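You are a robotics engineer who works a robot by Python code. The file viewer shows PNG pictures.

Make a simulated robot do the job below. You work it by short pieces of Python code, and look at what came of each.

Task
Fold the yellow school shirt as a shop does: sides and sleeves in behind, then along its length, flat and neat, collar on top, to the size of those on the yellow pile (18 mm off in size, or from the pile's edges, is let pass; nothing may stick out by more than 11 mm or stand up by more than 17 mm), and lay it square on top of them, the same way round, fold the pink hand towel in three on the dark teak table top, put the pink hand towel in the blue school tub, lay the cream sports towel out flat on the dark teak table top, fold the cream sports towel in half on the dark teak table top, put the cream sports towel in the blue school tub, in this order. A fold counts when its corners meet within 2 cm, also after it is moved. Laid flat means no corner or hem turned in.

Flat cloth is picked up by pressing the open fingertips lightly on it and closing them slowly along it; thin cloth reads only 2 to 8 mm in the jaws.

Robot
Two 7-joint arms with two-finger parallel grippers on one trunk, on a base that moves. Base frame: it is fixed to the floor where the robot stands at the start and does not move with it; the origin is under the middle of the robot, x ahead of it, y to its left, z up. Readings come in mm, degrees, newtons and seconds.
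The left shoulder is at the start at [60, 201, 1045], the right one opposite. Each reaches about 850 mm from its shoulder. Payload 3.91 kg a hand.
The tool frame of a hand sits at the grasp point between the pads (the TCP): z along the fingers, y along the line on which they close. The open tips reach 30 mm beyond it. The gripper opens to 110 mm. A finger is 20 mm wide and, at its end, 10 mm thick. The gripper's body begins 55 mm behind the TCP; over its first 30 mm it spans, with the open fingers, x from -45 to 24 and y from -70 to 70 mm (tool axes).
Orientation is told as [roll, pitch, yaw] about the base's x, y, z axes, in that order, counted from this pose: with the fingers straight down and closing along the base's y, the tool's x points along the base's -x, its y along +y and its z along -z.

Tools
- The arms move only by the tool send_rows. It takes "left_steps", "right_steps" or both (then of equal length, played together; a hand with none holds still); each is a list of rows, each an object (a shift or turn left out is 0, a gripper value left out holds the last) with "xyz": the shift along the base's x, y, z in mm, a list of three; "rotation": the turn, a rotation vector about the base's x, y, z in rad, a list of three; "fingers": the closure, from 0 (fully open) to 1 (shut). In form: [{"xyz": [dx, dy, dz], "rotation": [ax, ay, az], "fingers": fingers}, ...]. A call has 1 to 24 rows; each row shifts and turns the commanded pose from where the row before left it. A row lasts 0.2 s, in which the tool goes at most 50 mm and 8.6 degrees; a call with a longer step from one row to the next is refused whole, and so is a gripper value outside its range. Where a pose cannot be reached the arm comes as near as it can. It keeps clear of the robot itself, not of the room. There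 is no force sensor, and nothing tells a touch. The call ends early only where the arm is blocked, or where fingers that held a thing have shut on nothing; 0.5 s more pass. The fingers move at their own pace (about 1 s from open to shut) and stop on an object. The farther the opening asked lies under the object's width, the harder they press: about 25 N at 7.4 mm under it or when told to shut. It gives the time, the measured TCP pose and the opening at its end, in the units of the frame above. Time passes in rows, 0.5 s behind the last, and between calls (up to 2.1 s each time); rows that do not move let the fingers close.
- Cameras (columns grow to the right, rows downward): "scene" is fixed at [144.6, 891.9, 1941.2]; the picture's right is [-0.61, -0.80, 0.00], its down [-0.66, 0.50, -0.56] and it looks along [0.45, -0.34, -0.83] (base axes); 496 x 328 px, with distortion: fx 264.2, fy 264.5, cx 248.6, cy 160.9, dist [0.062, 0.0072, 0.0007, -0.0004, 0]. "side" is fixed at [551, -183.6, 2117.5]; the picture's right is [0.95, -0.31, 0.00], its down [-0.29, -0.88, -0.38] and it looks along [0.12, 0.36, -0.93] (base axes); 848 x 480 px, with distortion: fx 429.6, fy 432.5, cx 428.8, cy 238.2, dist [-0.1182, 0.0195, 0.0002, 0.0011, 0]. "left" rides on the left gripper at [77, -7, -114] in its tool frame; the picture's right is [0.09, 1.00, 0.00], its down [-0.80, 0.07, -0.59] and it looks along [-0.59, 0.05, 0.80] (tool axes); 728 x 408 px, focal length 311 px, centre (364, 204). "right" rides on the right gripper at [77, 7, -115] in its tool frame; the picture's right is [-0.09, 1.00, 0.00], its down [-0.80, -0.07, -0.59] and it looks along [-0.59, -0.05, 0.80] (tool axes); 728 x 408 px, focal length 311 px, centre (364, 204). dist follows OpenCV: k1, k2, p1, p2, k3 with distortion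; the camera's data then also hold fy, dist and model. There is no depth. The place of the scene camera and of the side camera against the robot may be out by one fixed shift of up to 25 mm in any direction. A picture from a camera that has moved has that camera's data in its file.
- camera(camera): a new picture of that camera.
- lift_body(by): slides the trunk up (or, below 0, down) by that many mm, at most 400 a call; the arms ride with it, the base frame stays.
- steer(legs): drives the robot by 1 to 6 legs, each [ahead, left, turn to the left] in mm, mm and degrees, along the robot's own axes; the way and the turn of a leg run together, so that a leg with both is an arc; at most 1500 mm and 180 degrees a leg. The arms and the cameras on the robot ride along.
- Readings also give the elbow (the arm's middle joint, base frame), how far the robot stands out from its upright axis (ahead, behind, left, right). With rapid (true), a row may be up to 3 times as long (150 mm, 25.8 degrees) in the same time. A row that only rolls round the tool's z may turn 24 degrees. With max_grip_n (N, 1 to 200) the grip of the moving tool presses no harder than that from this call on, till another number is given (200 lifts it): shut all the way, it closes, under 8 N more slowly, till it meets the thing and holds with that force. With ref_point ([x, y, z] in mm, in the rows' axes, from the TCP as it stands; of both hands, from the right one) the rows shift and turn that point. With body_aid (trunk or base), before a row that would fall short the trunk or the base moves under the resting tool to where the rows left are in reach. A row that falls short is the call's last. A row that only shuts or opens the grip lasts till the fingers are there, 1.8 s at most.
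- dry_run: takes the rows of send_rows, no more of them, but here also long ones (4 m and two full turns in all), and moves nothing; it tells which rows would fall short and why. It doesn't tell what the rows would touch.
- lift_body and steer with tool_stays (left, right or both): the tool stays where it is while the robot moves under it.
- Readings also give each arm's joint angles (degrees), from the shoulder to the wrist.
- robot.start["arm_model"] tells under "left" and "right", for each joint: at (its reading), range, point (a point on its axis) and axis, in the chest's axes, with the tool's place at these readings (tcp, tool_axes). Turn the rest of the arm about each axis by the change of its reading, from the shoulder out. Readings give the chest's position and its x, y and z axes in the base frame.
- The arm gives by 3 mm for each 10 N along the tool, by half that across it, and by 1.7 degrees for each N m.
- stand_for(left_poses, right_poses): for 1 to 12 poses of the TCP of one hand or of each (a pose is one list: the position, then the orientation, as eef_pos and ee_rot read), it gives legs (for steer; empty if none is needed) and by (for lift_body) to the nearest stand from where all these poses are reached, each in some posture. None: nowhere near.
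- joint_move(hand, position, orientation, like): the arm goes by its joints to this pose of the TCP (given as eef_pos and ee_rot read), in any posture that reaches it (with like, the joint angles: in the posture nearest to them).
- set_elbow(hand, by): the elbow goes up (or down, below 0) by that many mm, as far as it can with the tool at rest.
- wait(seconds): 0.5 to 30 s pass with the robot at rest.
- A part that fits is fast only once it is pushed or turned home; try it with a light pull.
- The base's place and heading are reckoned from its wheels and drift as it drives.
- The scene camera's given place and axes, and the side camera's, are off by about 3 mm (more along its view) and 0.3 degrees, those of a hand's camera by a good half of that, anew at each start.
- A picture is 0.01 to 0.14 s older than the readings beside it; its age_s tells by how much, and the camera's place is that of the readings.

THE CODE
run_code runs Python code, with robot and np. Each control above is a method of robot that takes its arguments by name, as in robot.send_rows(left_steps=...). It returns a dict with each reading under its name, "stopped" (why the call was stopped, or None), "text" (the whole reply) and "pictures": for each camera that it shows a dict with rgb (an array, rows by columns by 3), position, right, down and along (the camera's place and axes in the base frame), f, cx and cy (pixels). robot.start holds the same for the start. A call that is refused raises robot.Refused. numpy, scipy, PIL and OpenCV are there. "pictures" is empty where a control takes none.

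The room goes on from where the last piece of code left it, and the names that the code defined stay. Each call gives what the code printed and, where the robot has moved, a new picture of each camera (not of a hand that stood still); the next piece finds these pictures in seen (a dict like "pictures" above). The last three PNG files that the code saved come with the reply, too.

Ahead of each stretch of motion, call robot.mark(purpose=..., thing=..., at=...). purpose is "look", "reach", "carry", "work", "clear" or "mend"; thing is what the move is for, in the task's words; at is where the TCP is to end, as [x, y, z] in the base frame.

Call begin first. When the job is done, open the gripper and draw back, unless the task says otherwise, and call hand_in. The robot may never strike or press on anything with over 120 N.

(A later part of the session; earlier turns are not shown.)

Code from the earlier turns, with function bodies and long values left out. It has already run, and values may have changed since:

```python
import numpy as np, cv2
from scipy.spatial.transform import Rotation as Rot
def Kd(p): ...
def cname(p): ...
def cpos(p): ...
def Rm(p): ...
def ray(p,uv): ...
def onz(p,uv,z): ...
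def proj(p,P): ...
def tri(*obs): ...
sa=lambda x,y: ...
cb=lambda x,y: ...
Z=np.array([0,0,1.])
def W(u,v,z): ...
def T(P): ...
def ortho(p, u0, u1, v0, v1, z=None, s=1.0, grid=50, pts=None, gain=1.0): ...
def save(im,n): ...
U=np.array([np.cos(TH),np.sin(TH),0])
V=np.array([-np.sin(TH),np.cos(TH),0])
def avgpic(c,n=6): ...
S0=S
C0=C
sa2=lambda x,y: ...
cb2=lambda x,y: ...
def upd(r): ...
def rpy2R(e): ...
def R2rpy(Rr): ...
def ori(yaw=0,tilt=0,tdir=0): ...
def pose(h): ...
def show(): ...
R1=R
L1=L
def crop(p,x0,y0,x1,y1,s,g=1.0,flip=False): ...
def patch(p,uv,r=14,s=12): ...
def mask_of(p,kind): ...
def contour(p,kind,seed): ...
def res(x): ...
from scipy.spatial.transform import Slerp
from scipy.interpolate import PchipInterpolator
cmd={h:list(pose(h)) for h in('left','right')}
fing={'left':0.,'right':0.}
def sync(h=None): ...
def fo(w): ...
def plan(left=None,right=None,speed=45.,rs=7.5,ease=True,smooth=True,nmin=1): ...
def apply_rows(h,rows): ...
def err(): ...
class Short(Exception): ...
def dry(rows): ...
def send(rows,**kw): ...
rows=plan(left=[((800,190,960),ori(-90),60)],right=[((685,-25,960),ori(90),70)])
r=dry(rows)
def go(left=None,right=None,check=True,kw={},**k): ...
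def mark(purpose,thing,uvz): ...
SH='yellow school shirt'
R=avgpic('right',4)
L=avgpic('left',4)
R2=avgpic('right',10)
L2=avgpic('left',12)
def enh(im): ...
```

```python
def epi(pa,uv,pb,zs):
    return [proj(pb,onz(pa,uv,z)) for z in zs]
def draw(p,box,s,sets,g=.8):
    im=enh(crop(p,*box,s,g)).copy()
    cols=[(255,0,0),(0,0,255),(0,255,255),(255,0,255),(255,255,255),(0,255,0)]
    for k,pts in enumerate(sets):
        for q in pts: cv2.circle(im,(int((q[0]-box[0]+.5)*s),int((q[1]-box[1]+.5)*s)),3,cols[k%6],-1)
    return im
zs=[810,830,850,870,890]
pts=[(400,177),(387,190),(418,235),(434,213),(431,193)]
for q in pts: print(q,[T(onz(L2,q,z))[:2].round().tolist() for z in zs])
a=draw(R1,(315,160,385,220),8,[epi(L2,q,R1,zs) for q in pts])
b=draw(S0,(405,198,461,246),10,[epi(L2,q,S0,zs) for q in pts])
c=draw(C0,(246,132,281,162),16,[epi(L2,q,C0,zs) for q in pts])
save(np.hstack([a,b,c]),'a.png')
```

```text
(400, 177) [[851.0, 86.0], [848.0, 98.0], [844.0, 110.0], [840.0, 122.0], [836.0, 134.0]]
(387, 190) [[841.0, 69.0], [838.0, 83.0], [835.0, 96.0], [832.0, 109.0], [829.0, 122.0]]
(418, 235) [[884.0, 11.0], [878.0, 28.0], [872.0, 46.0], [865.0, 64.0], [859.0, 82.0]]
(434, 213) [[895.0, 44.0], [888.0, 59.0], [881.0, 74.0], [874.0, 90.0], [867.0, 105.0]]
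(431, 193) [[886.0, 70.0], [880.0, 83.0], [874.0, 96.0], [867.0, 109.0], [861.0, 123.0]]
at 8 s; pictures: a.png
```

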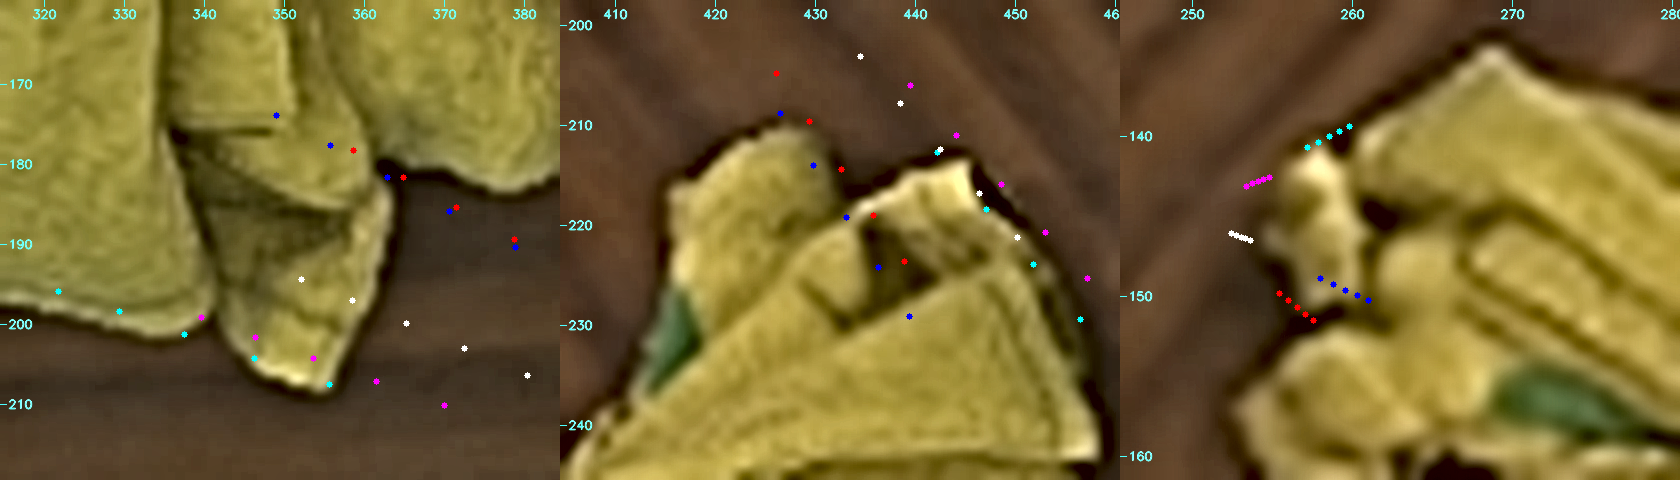

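```python
for q in [(330,120),(310,100),(355,143),(355,70)]: print(q,[T(onz(R2,q,z))[:2].round().tolist() for z in (810,830,850)])
mark('reach',SH,(681,-20,836))
go(left=[((866,86,935),ori(-28),44),((866,86,889),None,44)],right=[((681,-22,900),None,46),((681,-20,836),None,46)],speed=35)
show();print(err())
```

```text
(330, 120) [[716.0, -3.0], [713.0, -11.0], [710.0, -18.0]]
(310, 100) [[730.0, -22.0], [726.0, -28.0], [722.0, -34.0]]
(355, 143) [[696.0, 21.0], [695.0, 11.0], [693.0, 2.0]]
(355, 70) [[689.0, -42.0], [688.0, -47.0], [688.0, -52.0]]
left uvz [864.6  84.4 889.3] fing [ 0.  0. -1.] close [0.47 0.88 0.  ] w 44.1 q [ -9.  80.  26.  48. -49.  69.  13.] elb [ 641.  276. 1207.]
right uvz [679.5 -21.5 837.7] fing [-0.    0.01 -1.  ] close [-1. -0.  0.] w 46.1 q [ -9.  56.  -4. 107. -42.  25. -44.] elb [ 585. -118. 1326.]
base [252. 108.] 19.0 chest z 1134.6 t 10.9
{'left': ([-1.4, -1.6, 0.3], 0.1), 'right': ([-1.5, -1.5, 1.7], 0.3)}
at 11 s; pictures: scene, right, left, side
```

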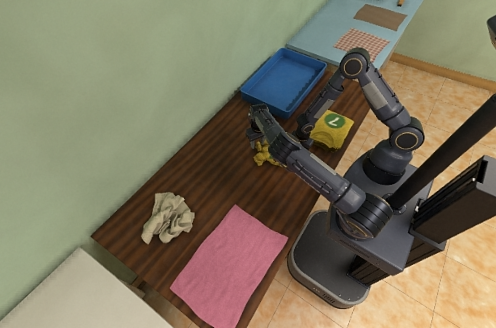

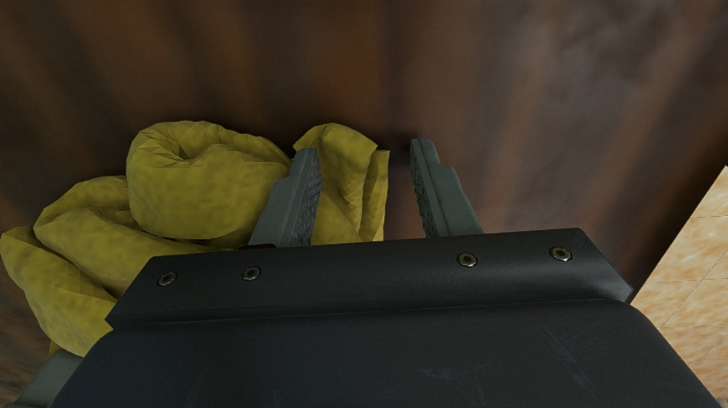

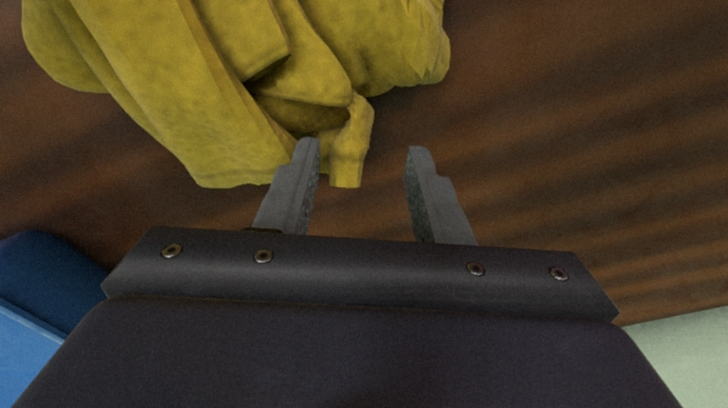

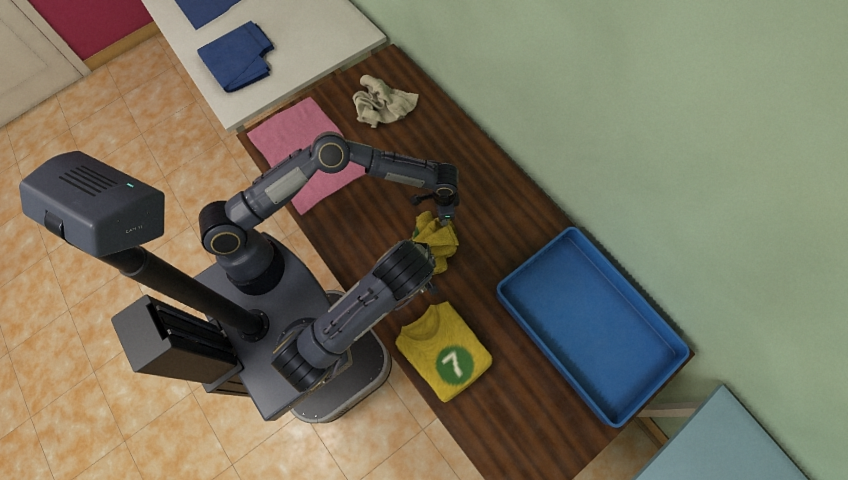

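```python
go(left=[((865,84,884),None,44)],right=[((683,-20,832),None,46)],check=False)
show();print(err())
```

```text
left uvz [863.1  82.2 885.2] fing [ 0.  0. -1.] close [0.47 0.88 0.  ] w 44.1 q [ -9.  81.  26.  48. -49.  68.  13.] elb [ 641.  274. 1205.]
right uvz [681.3 -21.5 835.7] fing [ 0.    0.01 -1.  ] close [-1.  0. -0.] w 45.6 q [ -9.  57.  -4. 107. -42.  25. -44.] elb [ 587. -118. 1324.]
base [252. 108.] 19.0 chest z 1134.6 t 12.0
{'left': ([-1.9, -1.8, 1.2], 0.2), 'right': ([-1.7, -1.5, 3.7], 0.3)}
at 12 s; pictures: scene, left, side
```

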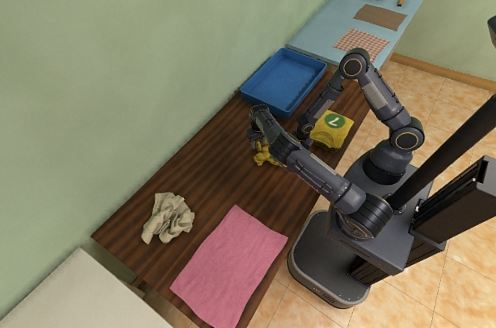

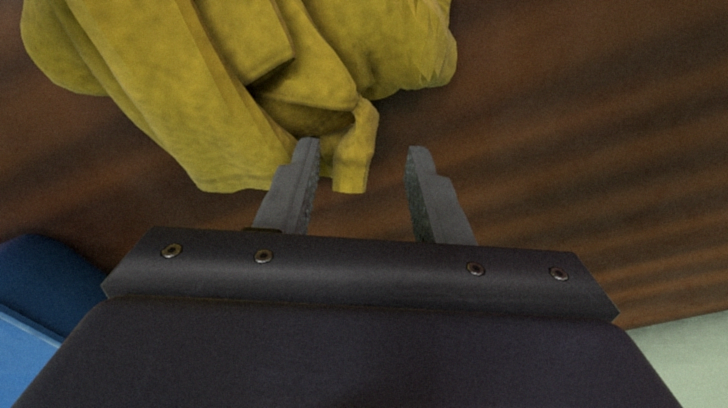

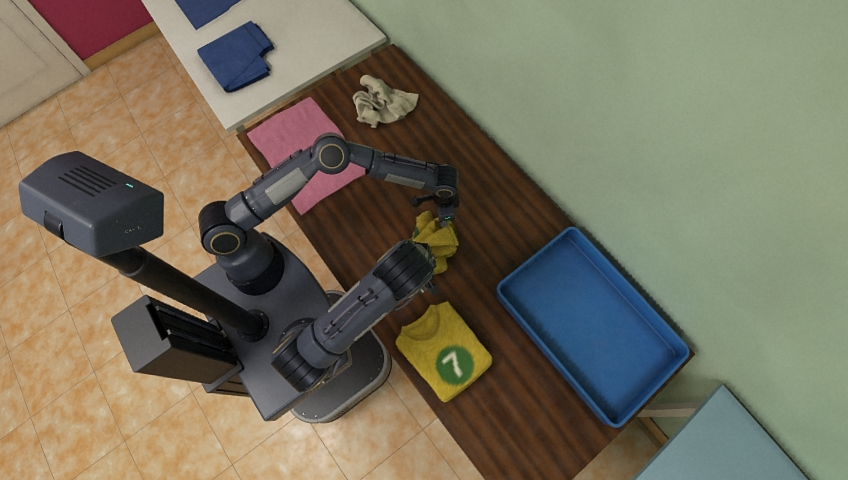

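```python
def grip(left=None,right=None,n=5,hold=2):
    rows={}
    for h,w in(('left',left),('right',right)):
        if w is None: continue
        fs=list(np.linspace(fing[h],fo(w),n+1)[1:])+[fo(w)]*hold
        rows[h]=[{'fingers':float(round(f,4))} for f in fs]
    return send(rows)
grip(0,0,n=6,hold=1);show();print(err())
```

```text
left uvz [863.7  82.6 884.6] fing [ 0. -0. -1.] close [ 0.47  0.88 -0.  ] w 2.5 q [ -9.  81.  26.  48. -49.  68.  13.] elb [ 641.  275. 1205.]
right uvz [682.4 -21.1 835.7] fing [ 0.01  0.01 -1.  ] close [-1.    0.01 -0.01] w 7.4 q [-10.  57.  -4. 107. -42.  24. -44.] elb [ 587. -117. 1325.]
base [252. 108.] 19.0 chest z 1134.5 t 24.4
{'left': ([-1.3, -1.4, 0.6], 0.2), 'right': ([-0.6, -1.1, 3.7], 0.6)}
at 24 s; pictures: scene, right, left, side
```

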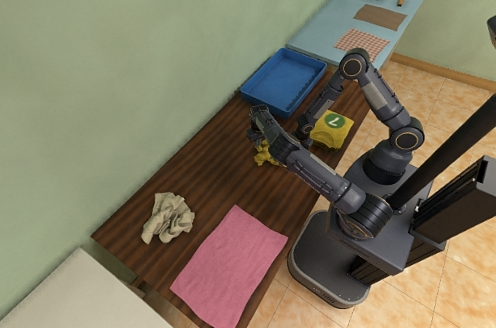

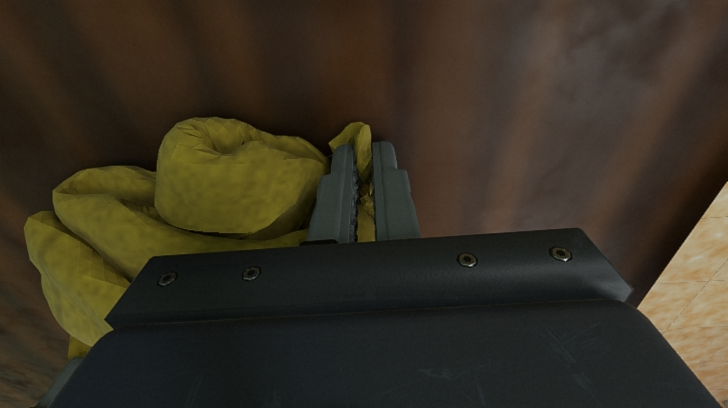

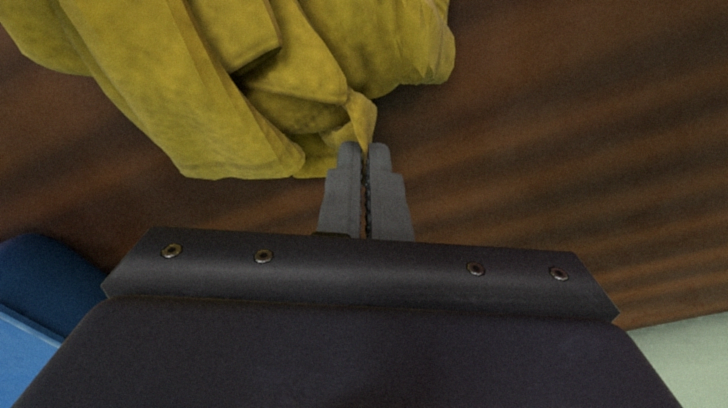

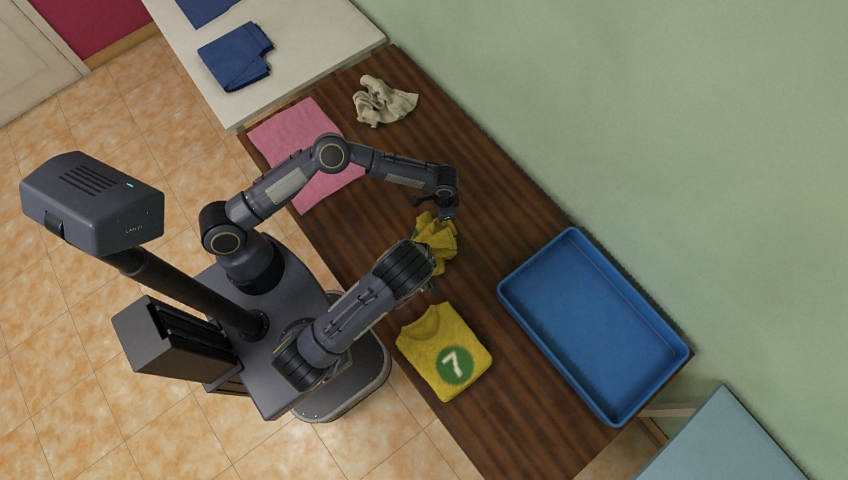

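```python
show()
mark('work',SH,(730,0,1180))
go(left=[((850,140,990),ori(-40),0),((750,320,1180),ori(-90),0)],right=[((685,-20,930),None,0),((730,0,1180),ori(90),0)],speed=35)
show();print(err())
```

```text
left uvz [863.7  82.6 884.6] fing [ 0. -0. -1.] close [ 0.47  0.88 -0.  ] w 2.5 q [ -9.  81.  26.  48. -49.  68.  13.] elb [ 641.  275. 1205.]
right uvz [682.4 -21.1 835.7] fing [ 0.01  0.01 -1.  ] close [-1.    0.01 -0.01] w 7.4 q [-10.  57.  -4. 107. -42.  24. -44.] elb [ 587. -117. 1325.]
base [252. 108.] 19.0 chest z 1134.5 t 24.4
left uvz [ 748.5  319.  1181.2] fing [ 0. -0. -1.] close [1. 0. 0.] w 2.5 q [ 22.  30.  49.  79. -40.  90. -62.] elb [ 471.  468. 1388.]
right uvz [ 7.2880e+02 -4.0000e-01  1.1804e+03] fing [-0.01 -0.   -1.  ] close [-1.    0.01  0.01] w 4.3 q [-15.  28.  12.  80. -24.  82. -59.] elb [ 461. -159. 1429.]
base [252. 108.] 19.0 chest z 1134.5 t 27.6
{'left': ([-1.5, -1.0, 1.2], 0.2), 'right': ([-1.2, -0.4, 0.4], 0.4)}
at 28 s; pictures: scene, right, left, side
```

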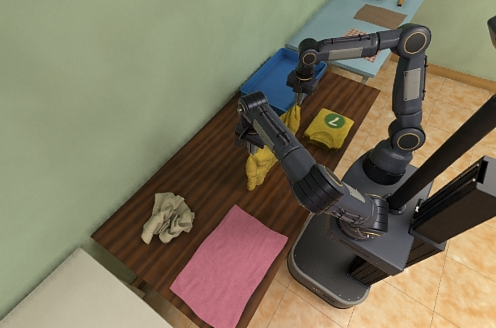

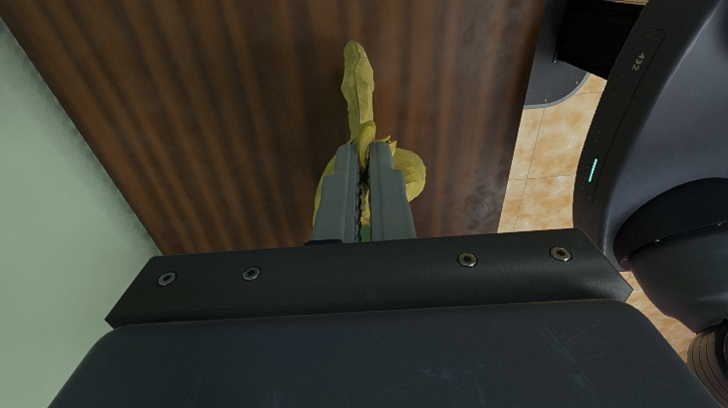

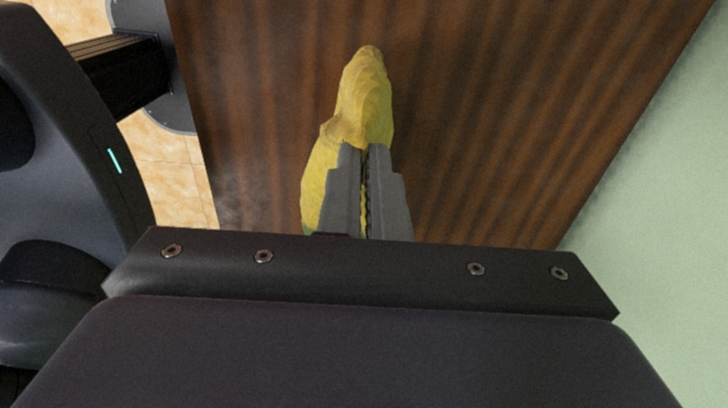

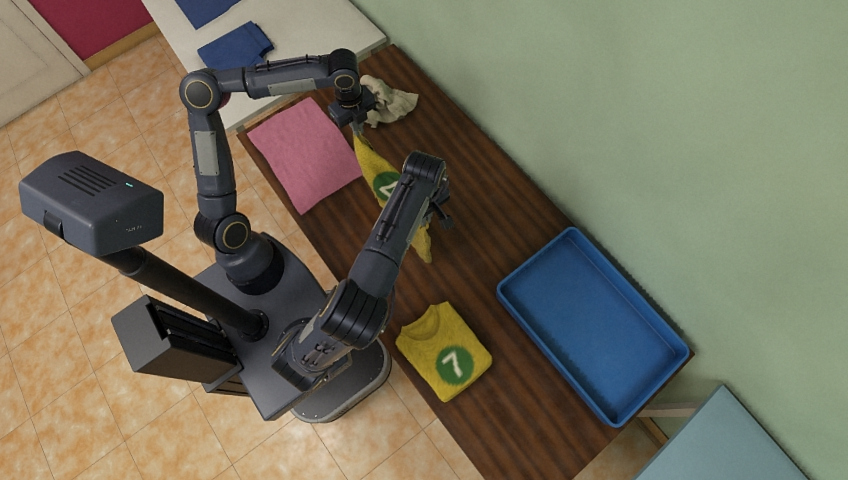

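```python
np.set_printoptions(suppress=True,linewidth=160)
S=avgpic('side');C=avgpic('scene')
save(np.hstack([crop(S,330,110,460,280,5.5,.8),crop(C,225,70,335,206,6.875,.8)]),'a.png')
```

```text
at 29 s; pictures: a.png
```

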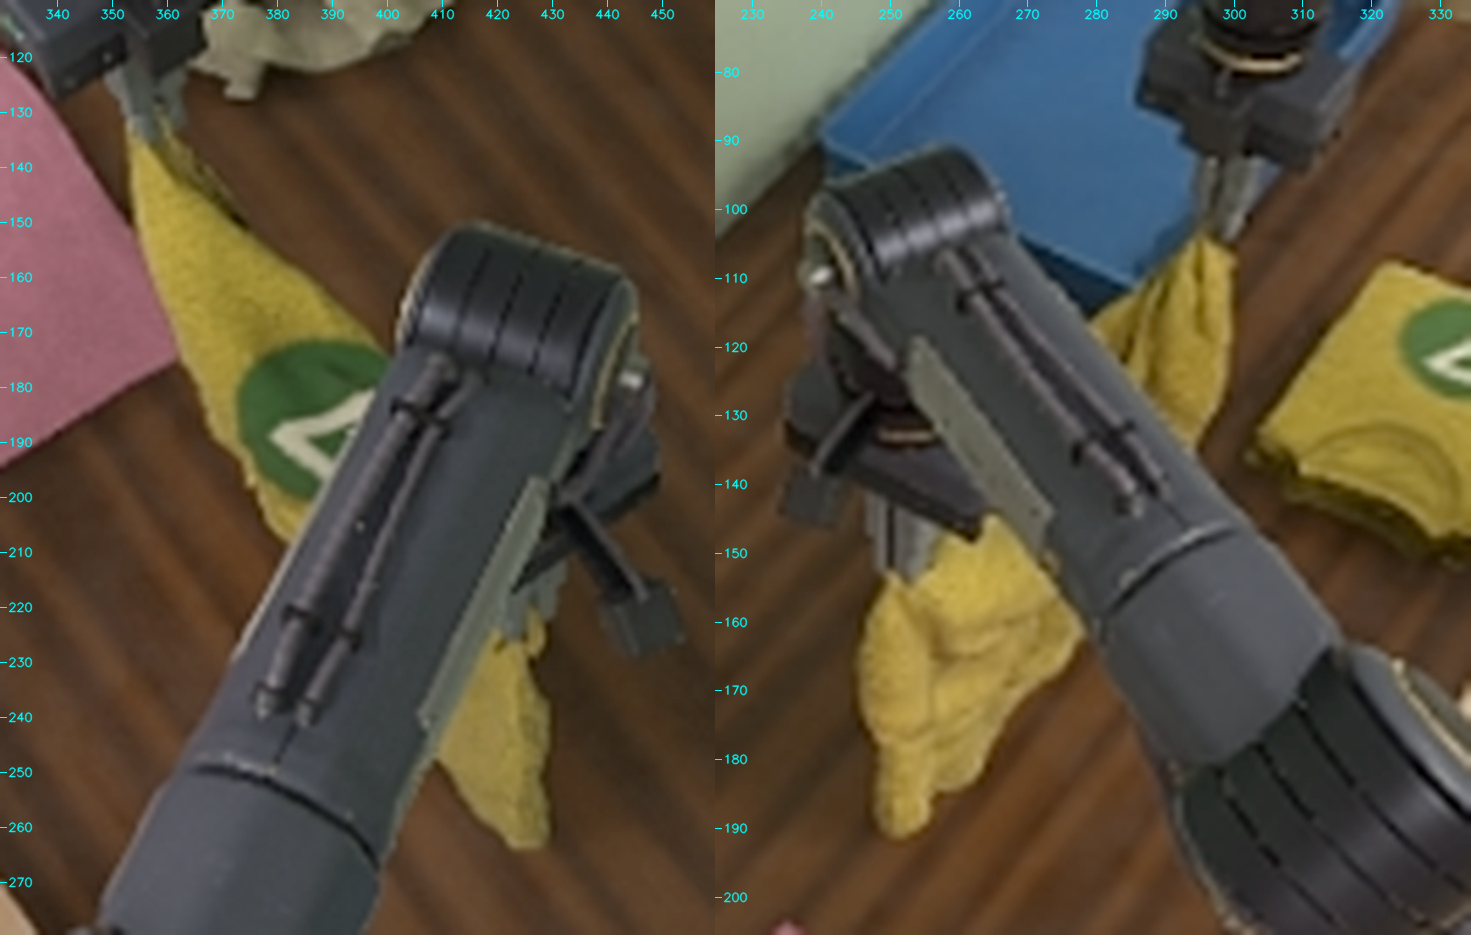

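```python
def vert(p,u,v0,v1,z0,z1,s=1.5,grid=50,g=.8):
    zs=np.arange(z1,z0,-1/s);vs=np.arange(v1,v0,-1/s);VV,ZZ=np.meshgrid(vs,zs)
    P=u*U+VV[...,None]*V+ZZ[...,None]*Z
    uv=proj(p,P.reshape(-1,3)).reshape(*VV.shape,2).astype(np.float32)
    im=cv2.remap(p['rgb'],uv[...,0],uv[...,1],cv2.INTER_CUBIC);im=np.clip((im/255.)**g*255,0,255).astype(np.uint8)
    for z in range(int(np.ceil(z0/grid))*grid,int(z1)+1,grid): cv2.putText(im,'-'+str(z),(0,int((z1-z)*s)+4),0,.4,(0,255,255),1,cv2.LINE_AA)
    for v in range(int(np.ceil(v0/grid))*grid,int(v1)+1,grid): cv2.putText(im,'|'+str(v),(int((v1-v)*s)-2,12),0,.4,(0,255,255),1,cv2.LINE_AA)
    return im
save(np.hstack([vert(S,725,-120,420,740,1220,1.45),vert(C,725,-120,420,740,1220,1.45)]),'a.png')
R=avgpic('right',4);L=avgpic('left',4)
save(np.hstack([enh(crop(L,280,30,440,250,4.5,.8)),enh(crop(R,290,30,450,250,4.5,.8))]),'b.png')
print('R tip',[T(onz(R,(353,41),z)).round().tolist() for z in (805,850,900,950,1000)]);print([T(onz(S,(426,263.5),z)).round().tolist() for z in (805,850,900,950,1000)]);print(T(tri((R,(353,41)),(S,(426,263.5)))[0]))
print('L tip',tri((L,(367,45)),(C,(251.5,191))),T(tri((L,(367,45)),(C,(251.5,191)))[0]))
```

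```text
R tip [[742.0, -4.0, 805.0], [740.0, -11.0, 850.0], [738.0, -19.0, 900.0], [736.0, -26.0, 950.0], [734.0, -34.0, 1000.0]]
[[735.0, 4.0, 805.0], [726.0, -8.0, 850.0], [715.0, -21.0, 900.0], [705.0, -35.0, 950.0], [695.0, -49.0, 1000.0]]
[738.52877203   0.50287427 802.4       ]
L tip (array([599.3, 547.8, 842.9]), [5.8, 5.8]) [747.7844431  316.32855808 842.9       ]
at 29 s; pictures: a.png, b.png
```

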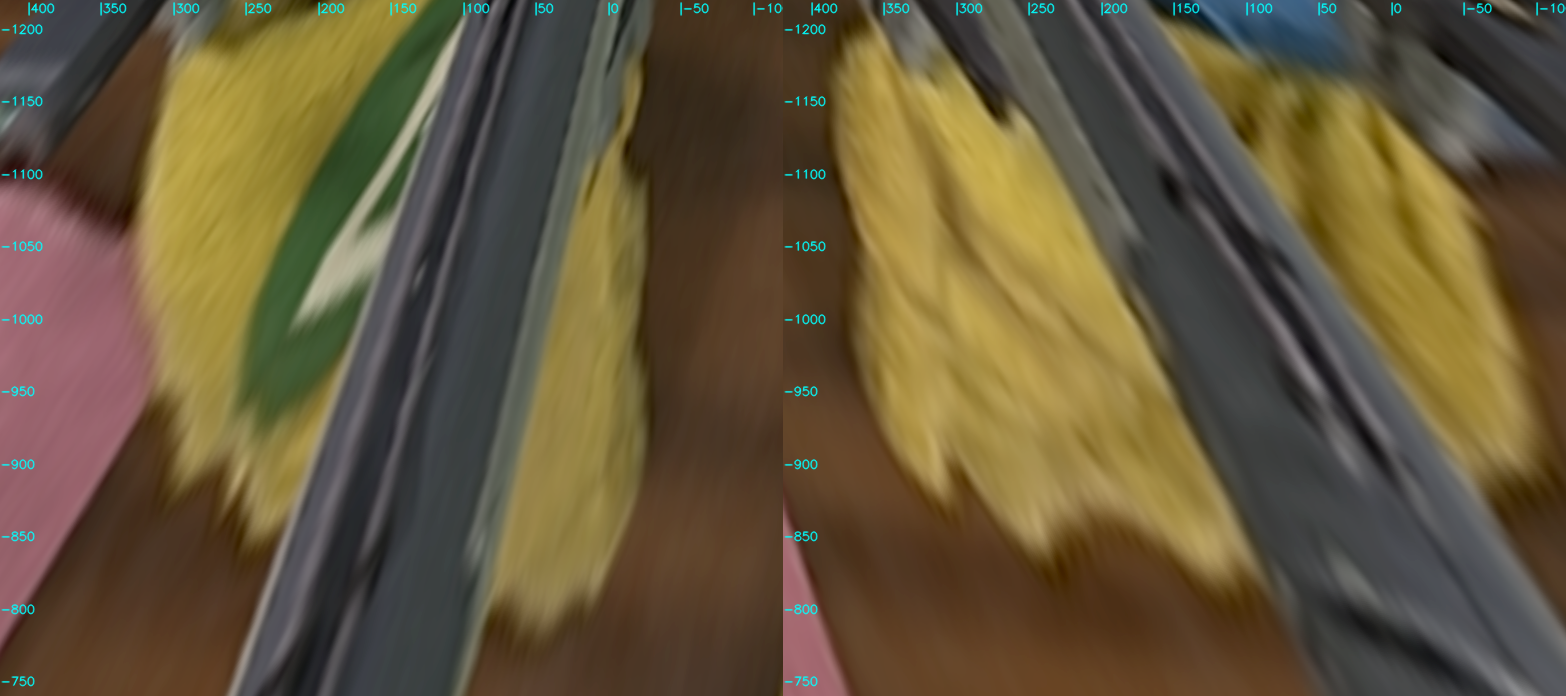

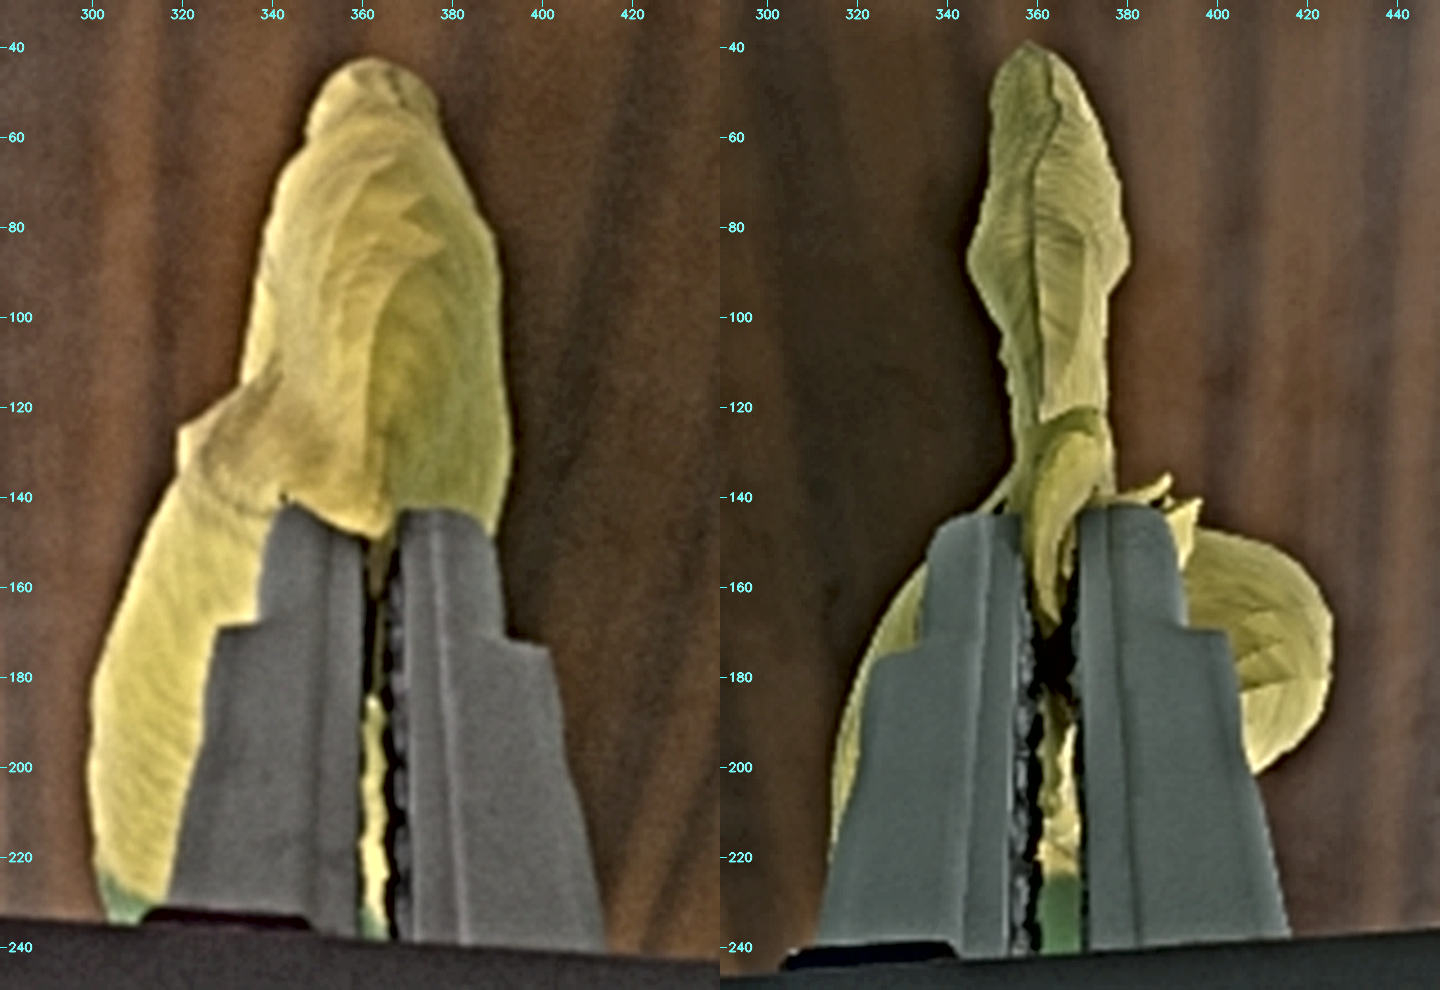

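```python
for z in (805,850,900): print(T(onz(S,(388,186),z)).round(),T(onz(L,(305,232),z)).round())
print(proj(S,W(748,319,1151)),proj(S,W(729,0,1150)),proj(S,W(738,160,1150)),proj(S,W(738,160,1100)))
rows=plan(left=[((800,312,1300),ori(-90,20),0),((950,305,1375),ori(-90,60),0)],right=[((790,-10,1300),ori(90,20),0),((950,-25,1375),ori(90,60),0)],speed=35)
print(dry(rows)['text'])
```

```text
[802. 306. 805.] [658. -52. 805.]
[791. 283. 850.] [665. -11. 850.]
[778. 258. 900.] [674.  35. 900.]
[357.89020373 130.73407289] [424.39769407 220.35017396] [389.13046139 173.2307509 ] [390.70314687 182.90728069]
every row is in reach
at 29 s; pictures: scene, side
```

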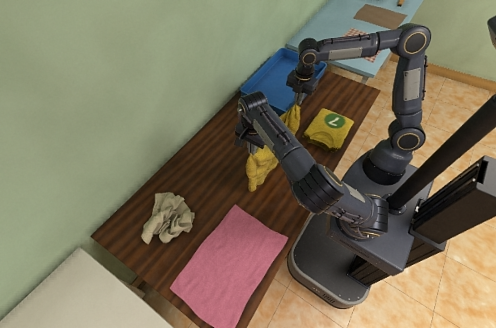

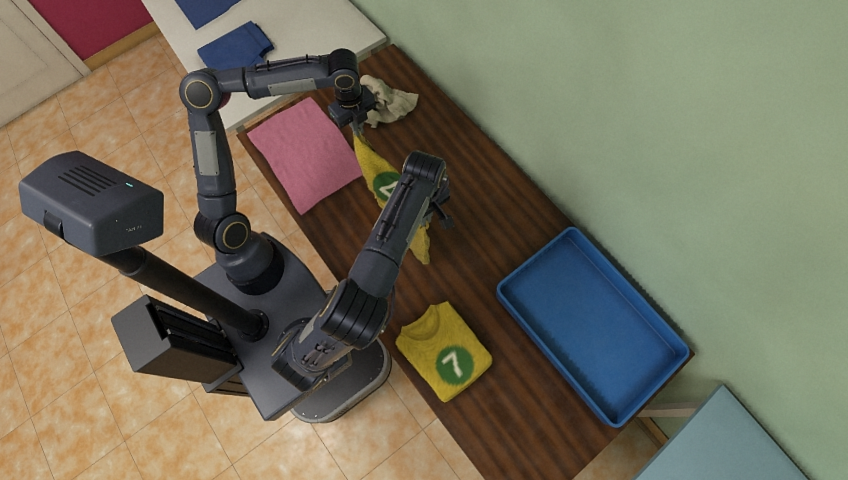

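```python
mark('work',SH,(950,-25,1375))
send(rows);show();print(err())
S=avgpic('side');C=avgpic('scene')
save(np.hstack([vert(S,975,-170,450,780,1420,1.25),vert(C,975,-170,450,780,1420,1.25)]),'a.png')
```

```text
left uvz [ 949.3  303.9 1376.5] fing [ 0.87 -0.   -0.5 ] close [ 0.5  -0.    0.87] w 2.5 q [  9.  34.  47.  57. -70.  53. -59.] elb [ 498.  433. 1389.]
right uvz [ 949.2  -26.2 1376. ] fing [ 0.86  0.   -0.5 ] close [-0.5  -0.   -0.86] w 4.0 q [-18.  33.   8.  54. -49.  46. -60.] elb [ 484. -138. 1420.]
base [252. 108.] 19.0 chest z 1134.2 t 32.1
{'left': ([-0.7, -1.2, 1.5], 0.3), 'right': ([-0.8, -1.2, 1.0], 0.2)}
at 36 s; pictures: scene, right, left, side, a.png
```

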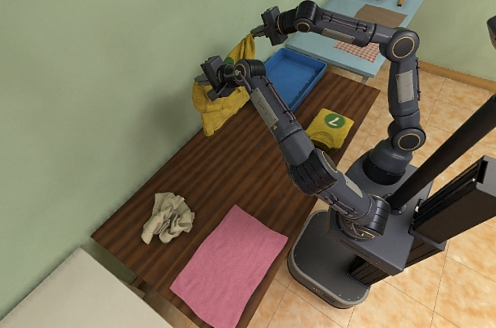

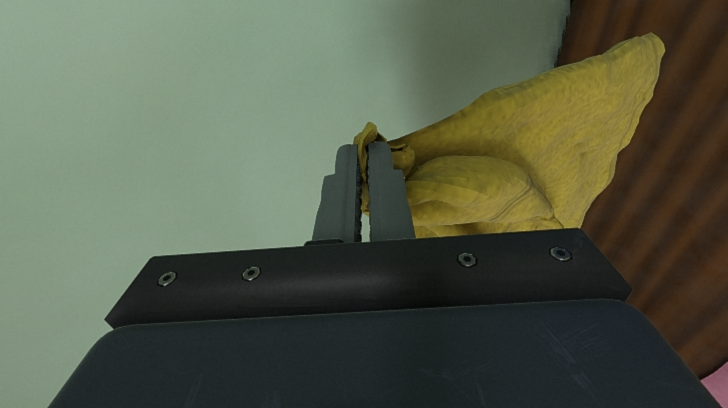

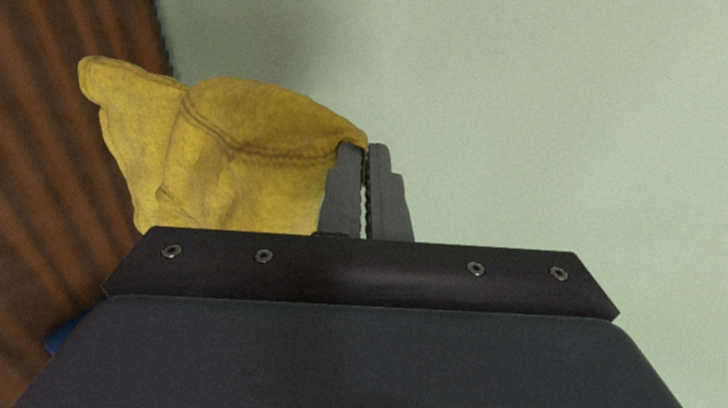

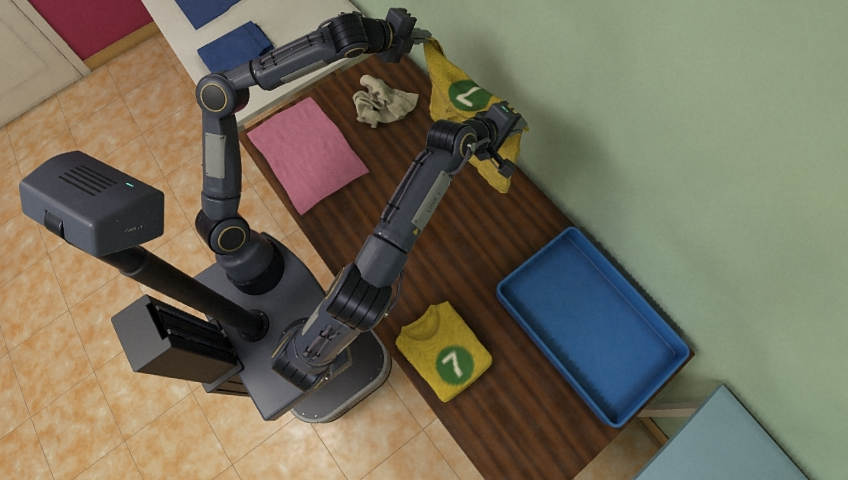

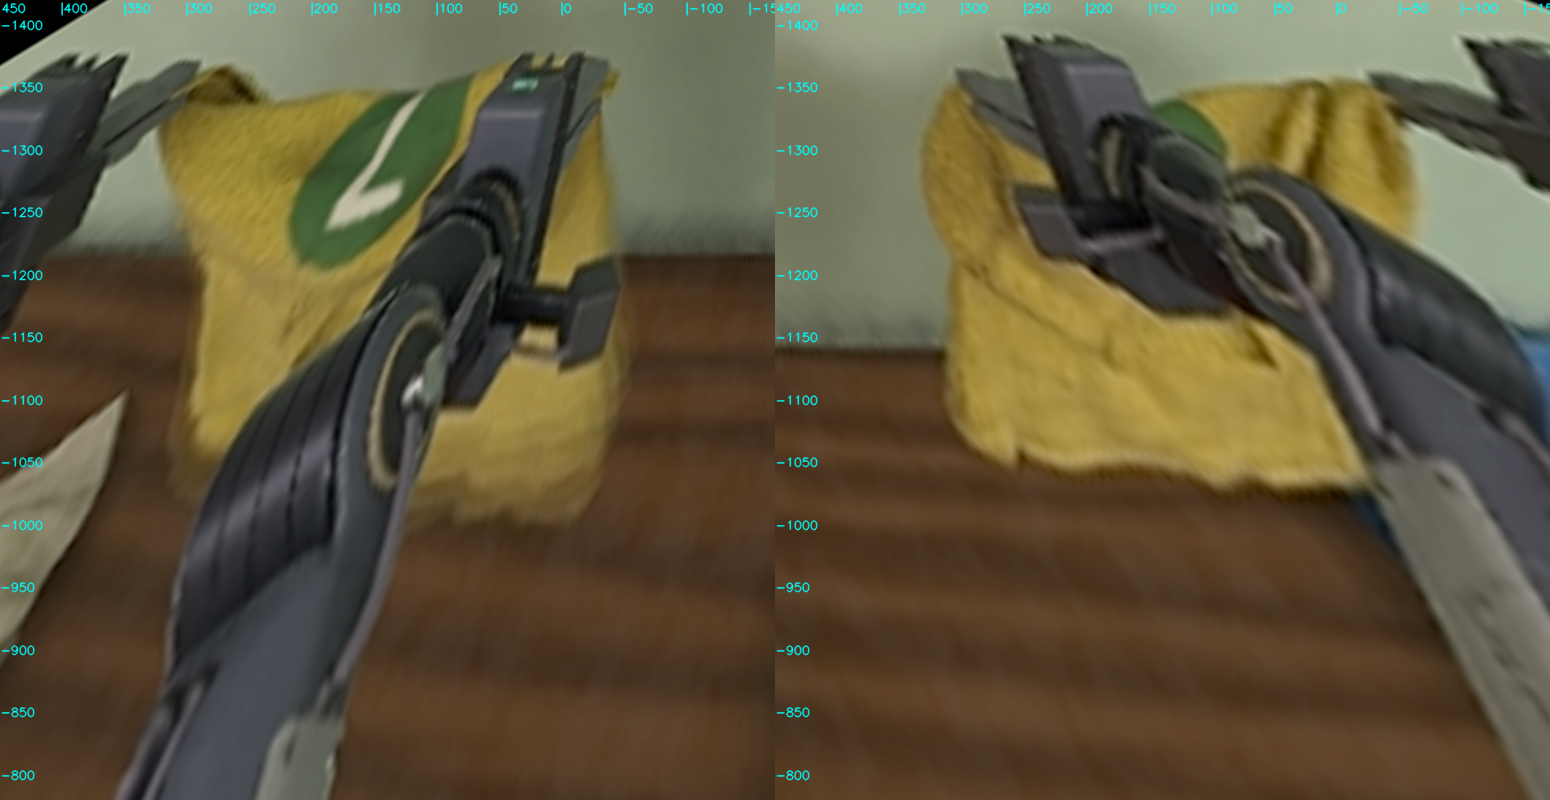

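```python
save(np.hstack([enh(crop(S,410,25,540,200,5,.8)),enh(crop(C,180,25,270,146,875/121,.8))[:875]]),'b.png')
mark('work',SH,(900,-85,1300))
go(left=[((900,365,1300),ori(-90,45),0)],right=[((900,-85,1300),ori(90,45),0)],speed=25);show();print(err())
S=avgpic('side');C=avgpic('scene')
save(np.hstack([vert(S,920,-170,450,850,1360,1.25),vert(C,920,-170,450,850,1360,1.25)]),'a.png')
```

```text
left uvz [ 898.7  360.6 1300.8] fing [ 0.71 -0.01 -0.71] close [0.71 0.   0.71] w 2.5 q [ 24.  29.  52.  68. -58.  58. -66.] elb [ 464.  472. 1390.]
right uvz [ 898.3  -82.6 1300.7] fing [ 0.71  0.01 -0.7 ] close [-0.7   0.   -0.71] w 4.0 q [ -8.  26.  11.  68. -39.  50. -68.] elb [ 452. -179. 1428.]
base [252. 108.] 19.0 chest z 1134.4 t 37.3
{'left': ([-1.3, -4.4, 0.8], 0.7), 'right': ([-1.8, 2.4, 0.7], 0.8)}
at 39 s; pictures: scene, right, left, side, b.png, a.png
```

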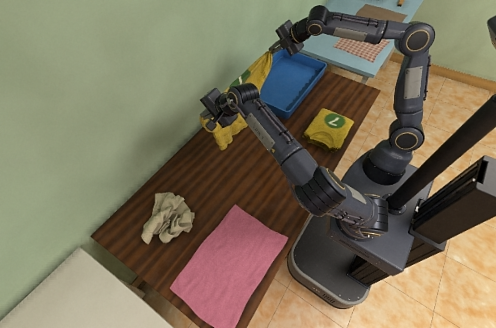

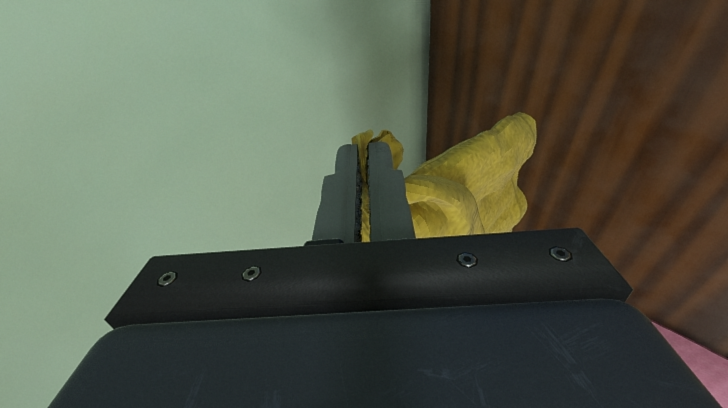

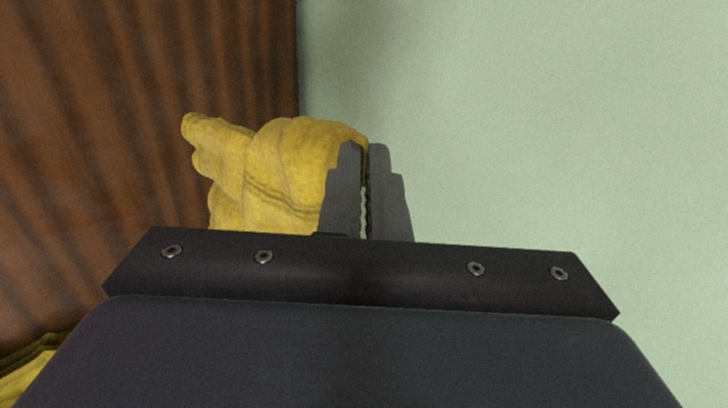

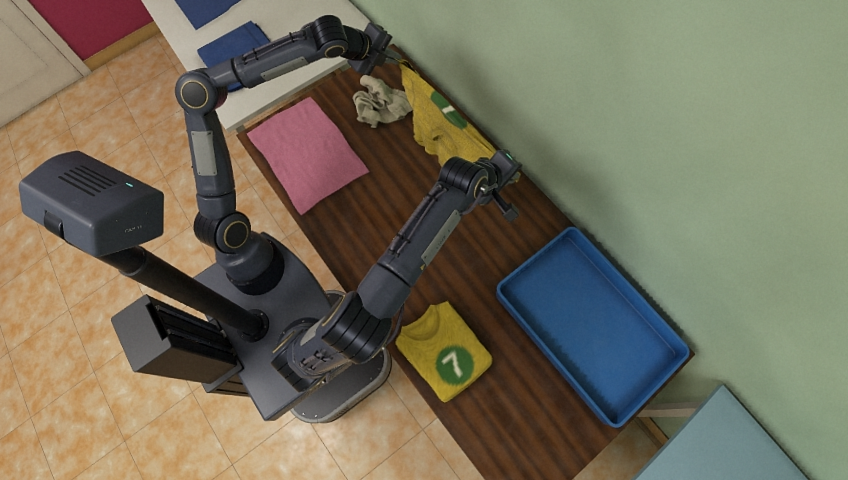

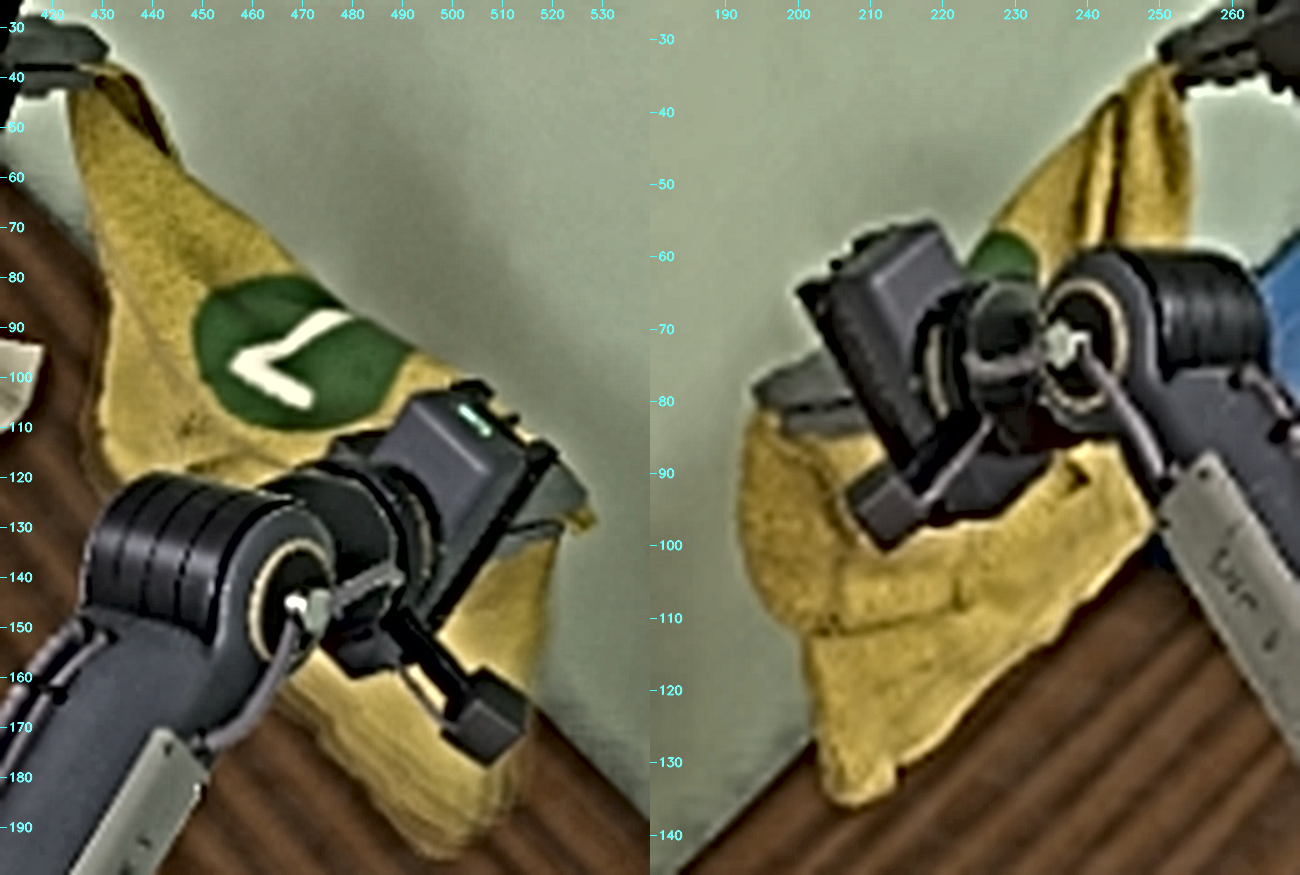

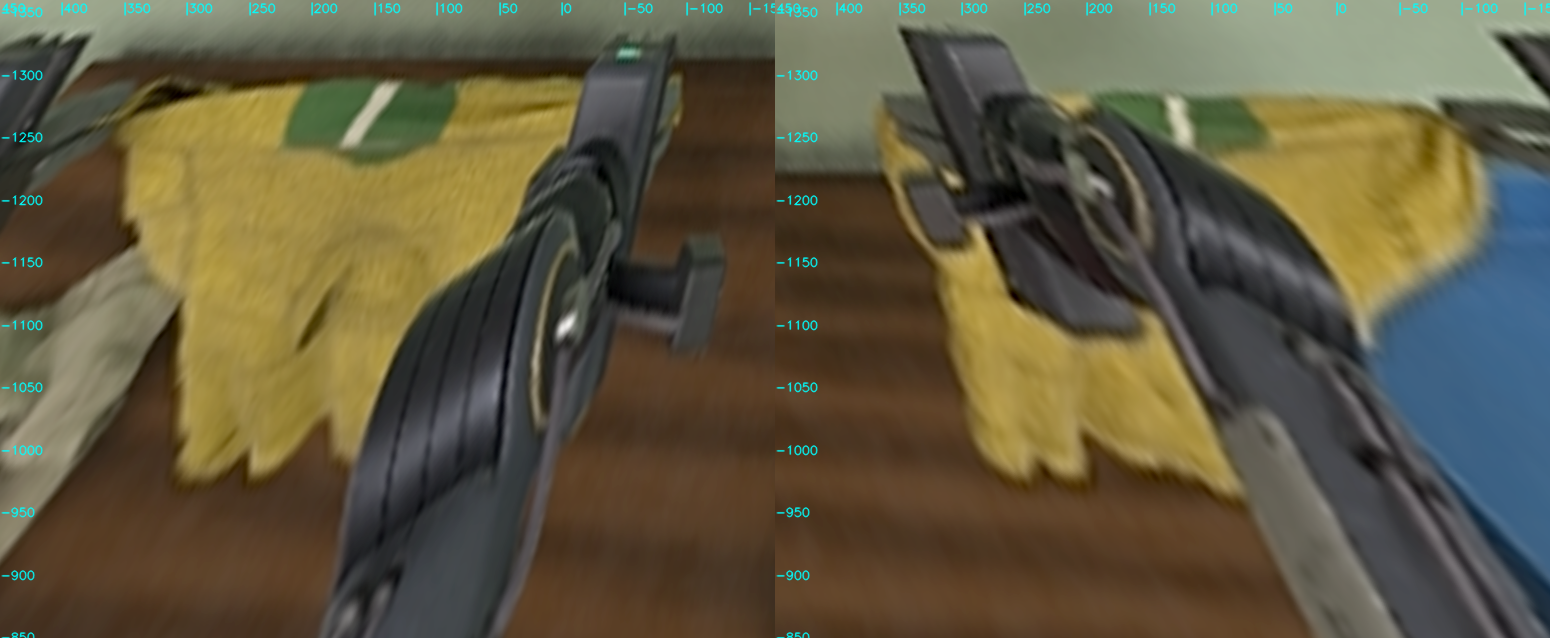

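```python
mark('work',SH,(810,-70,850))
def pair(u,z,half,vc=140,tilt=0,w=0):
    return ((u,vc+half,z),ori(-90,tilt),w),((u,vc-half,z),ori(90,tilt),w)
def gopair(lst,**k):
    return go(left=[a for a,b in lst],right=[b for a,b in lst],**k)
gopair([pair(860,1290,205,tilt=40),pair(490,1185,200)],speed=32);show();print(err())
```

```text
left uvz [ 488.5  338.9 1186.4] fing [ 0. -0. -1.] close [1. 0. 0.] w 2.5 q [ 38. -30.  36. 123.  -3.  80. -95.] elb [ 182.  313. 1446.]
right uvz [ 489.1  -61.1 1186. ] fing [ 0.  0. -1.] close [-1. -0. -0.] w 3.9 q [-16. -14.  15. 122. -14.  82. -58.] elb [ 227. -226. 1435.]
base [252. 108.] 19.0 chest z 1134.3 t 43.1
{'left': ([-1.5, -1.1, 1.4], 0.2), 'right': ([-0.9, -1.1, 1.0], 0.2)}
at 44 s; pictures: scene, right, left, side
```

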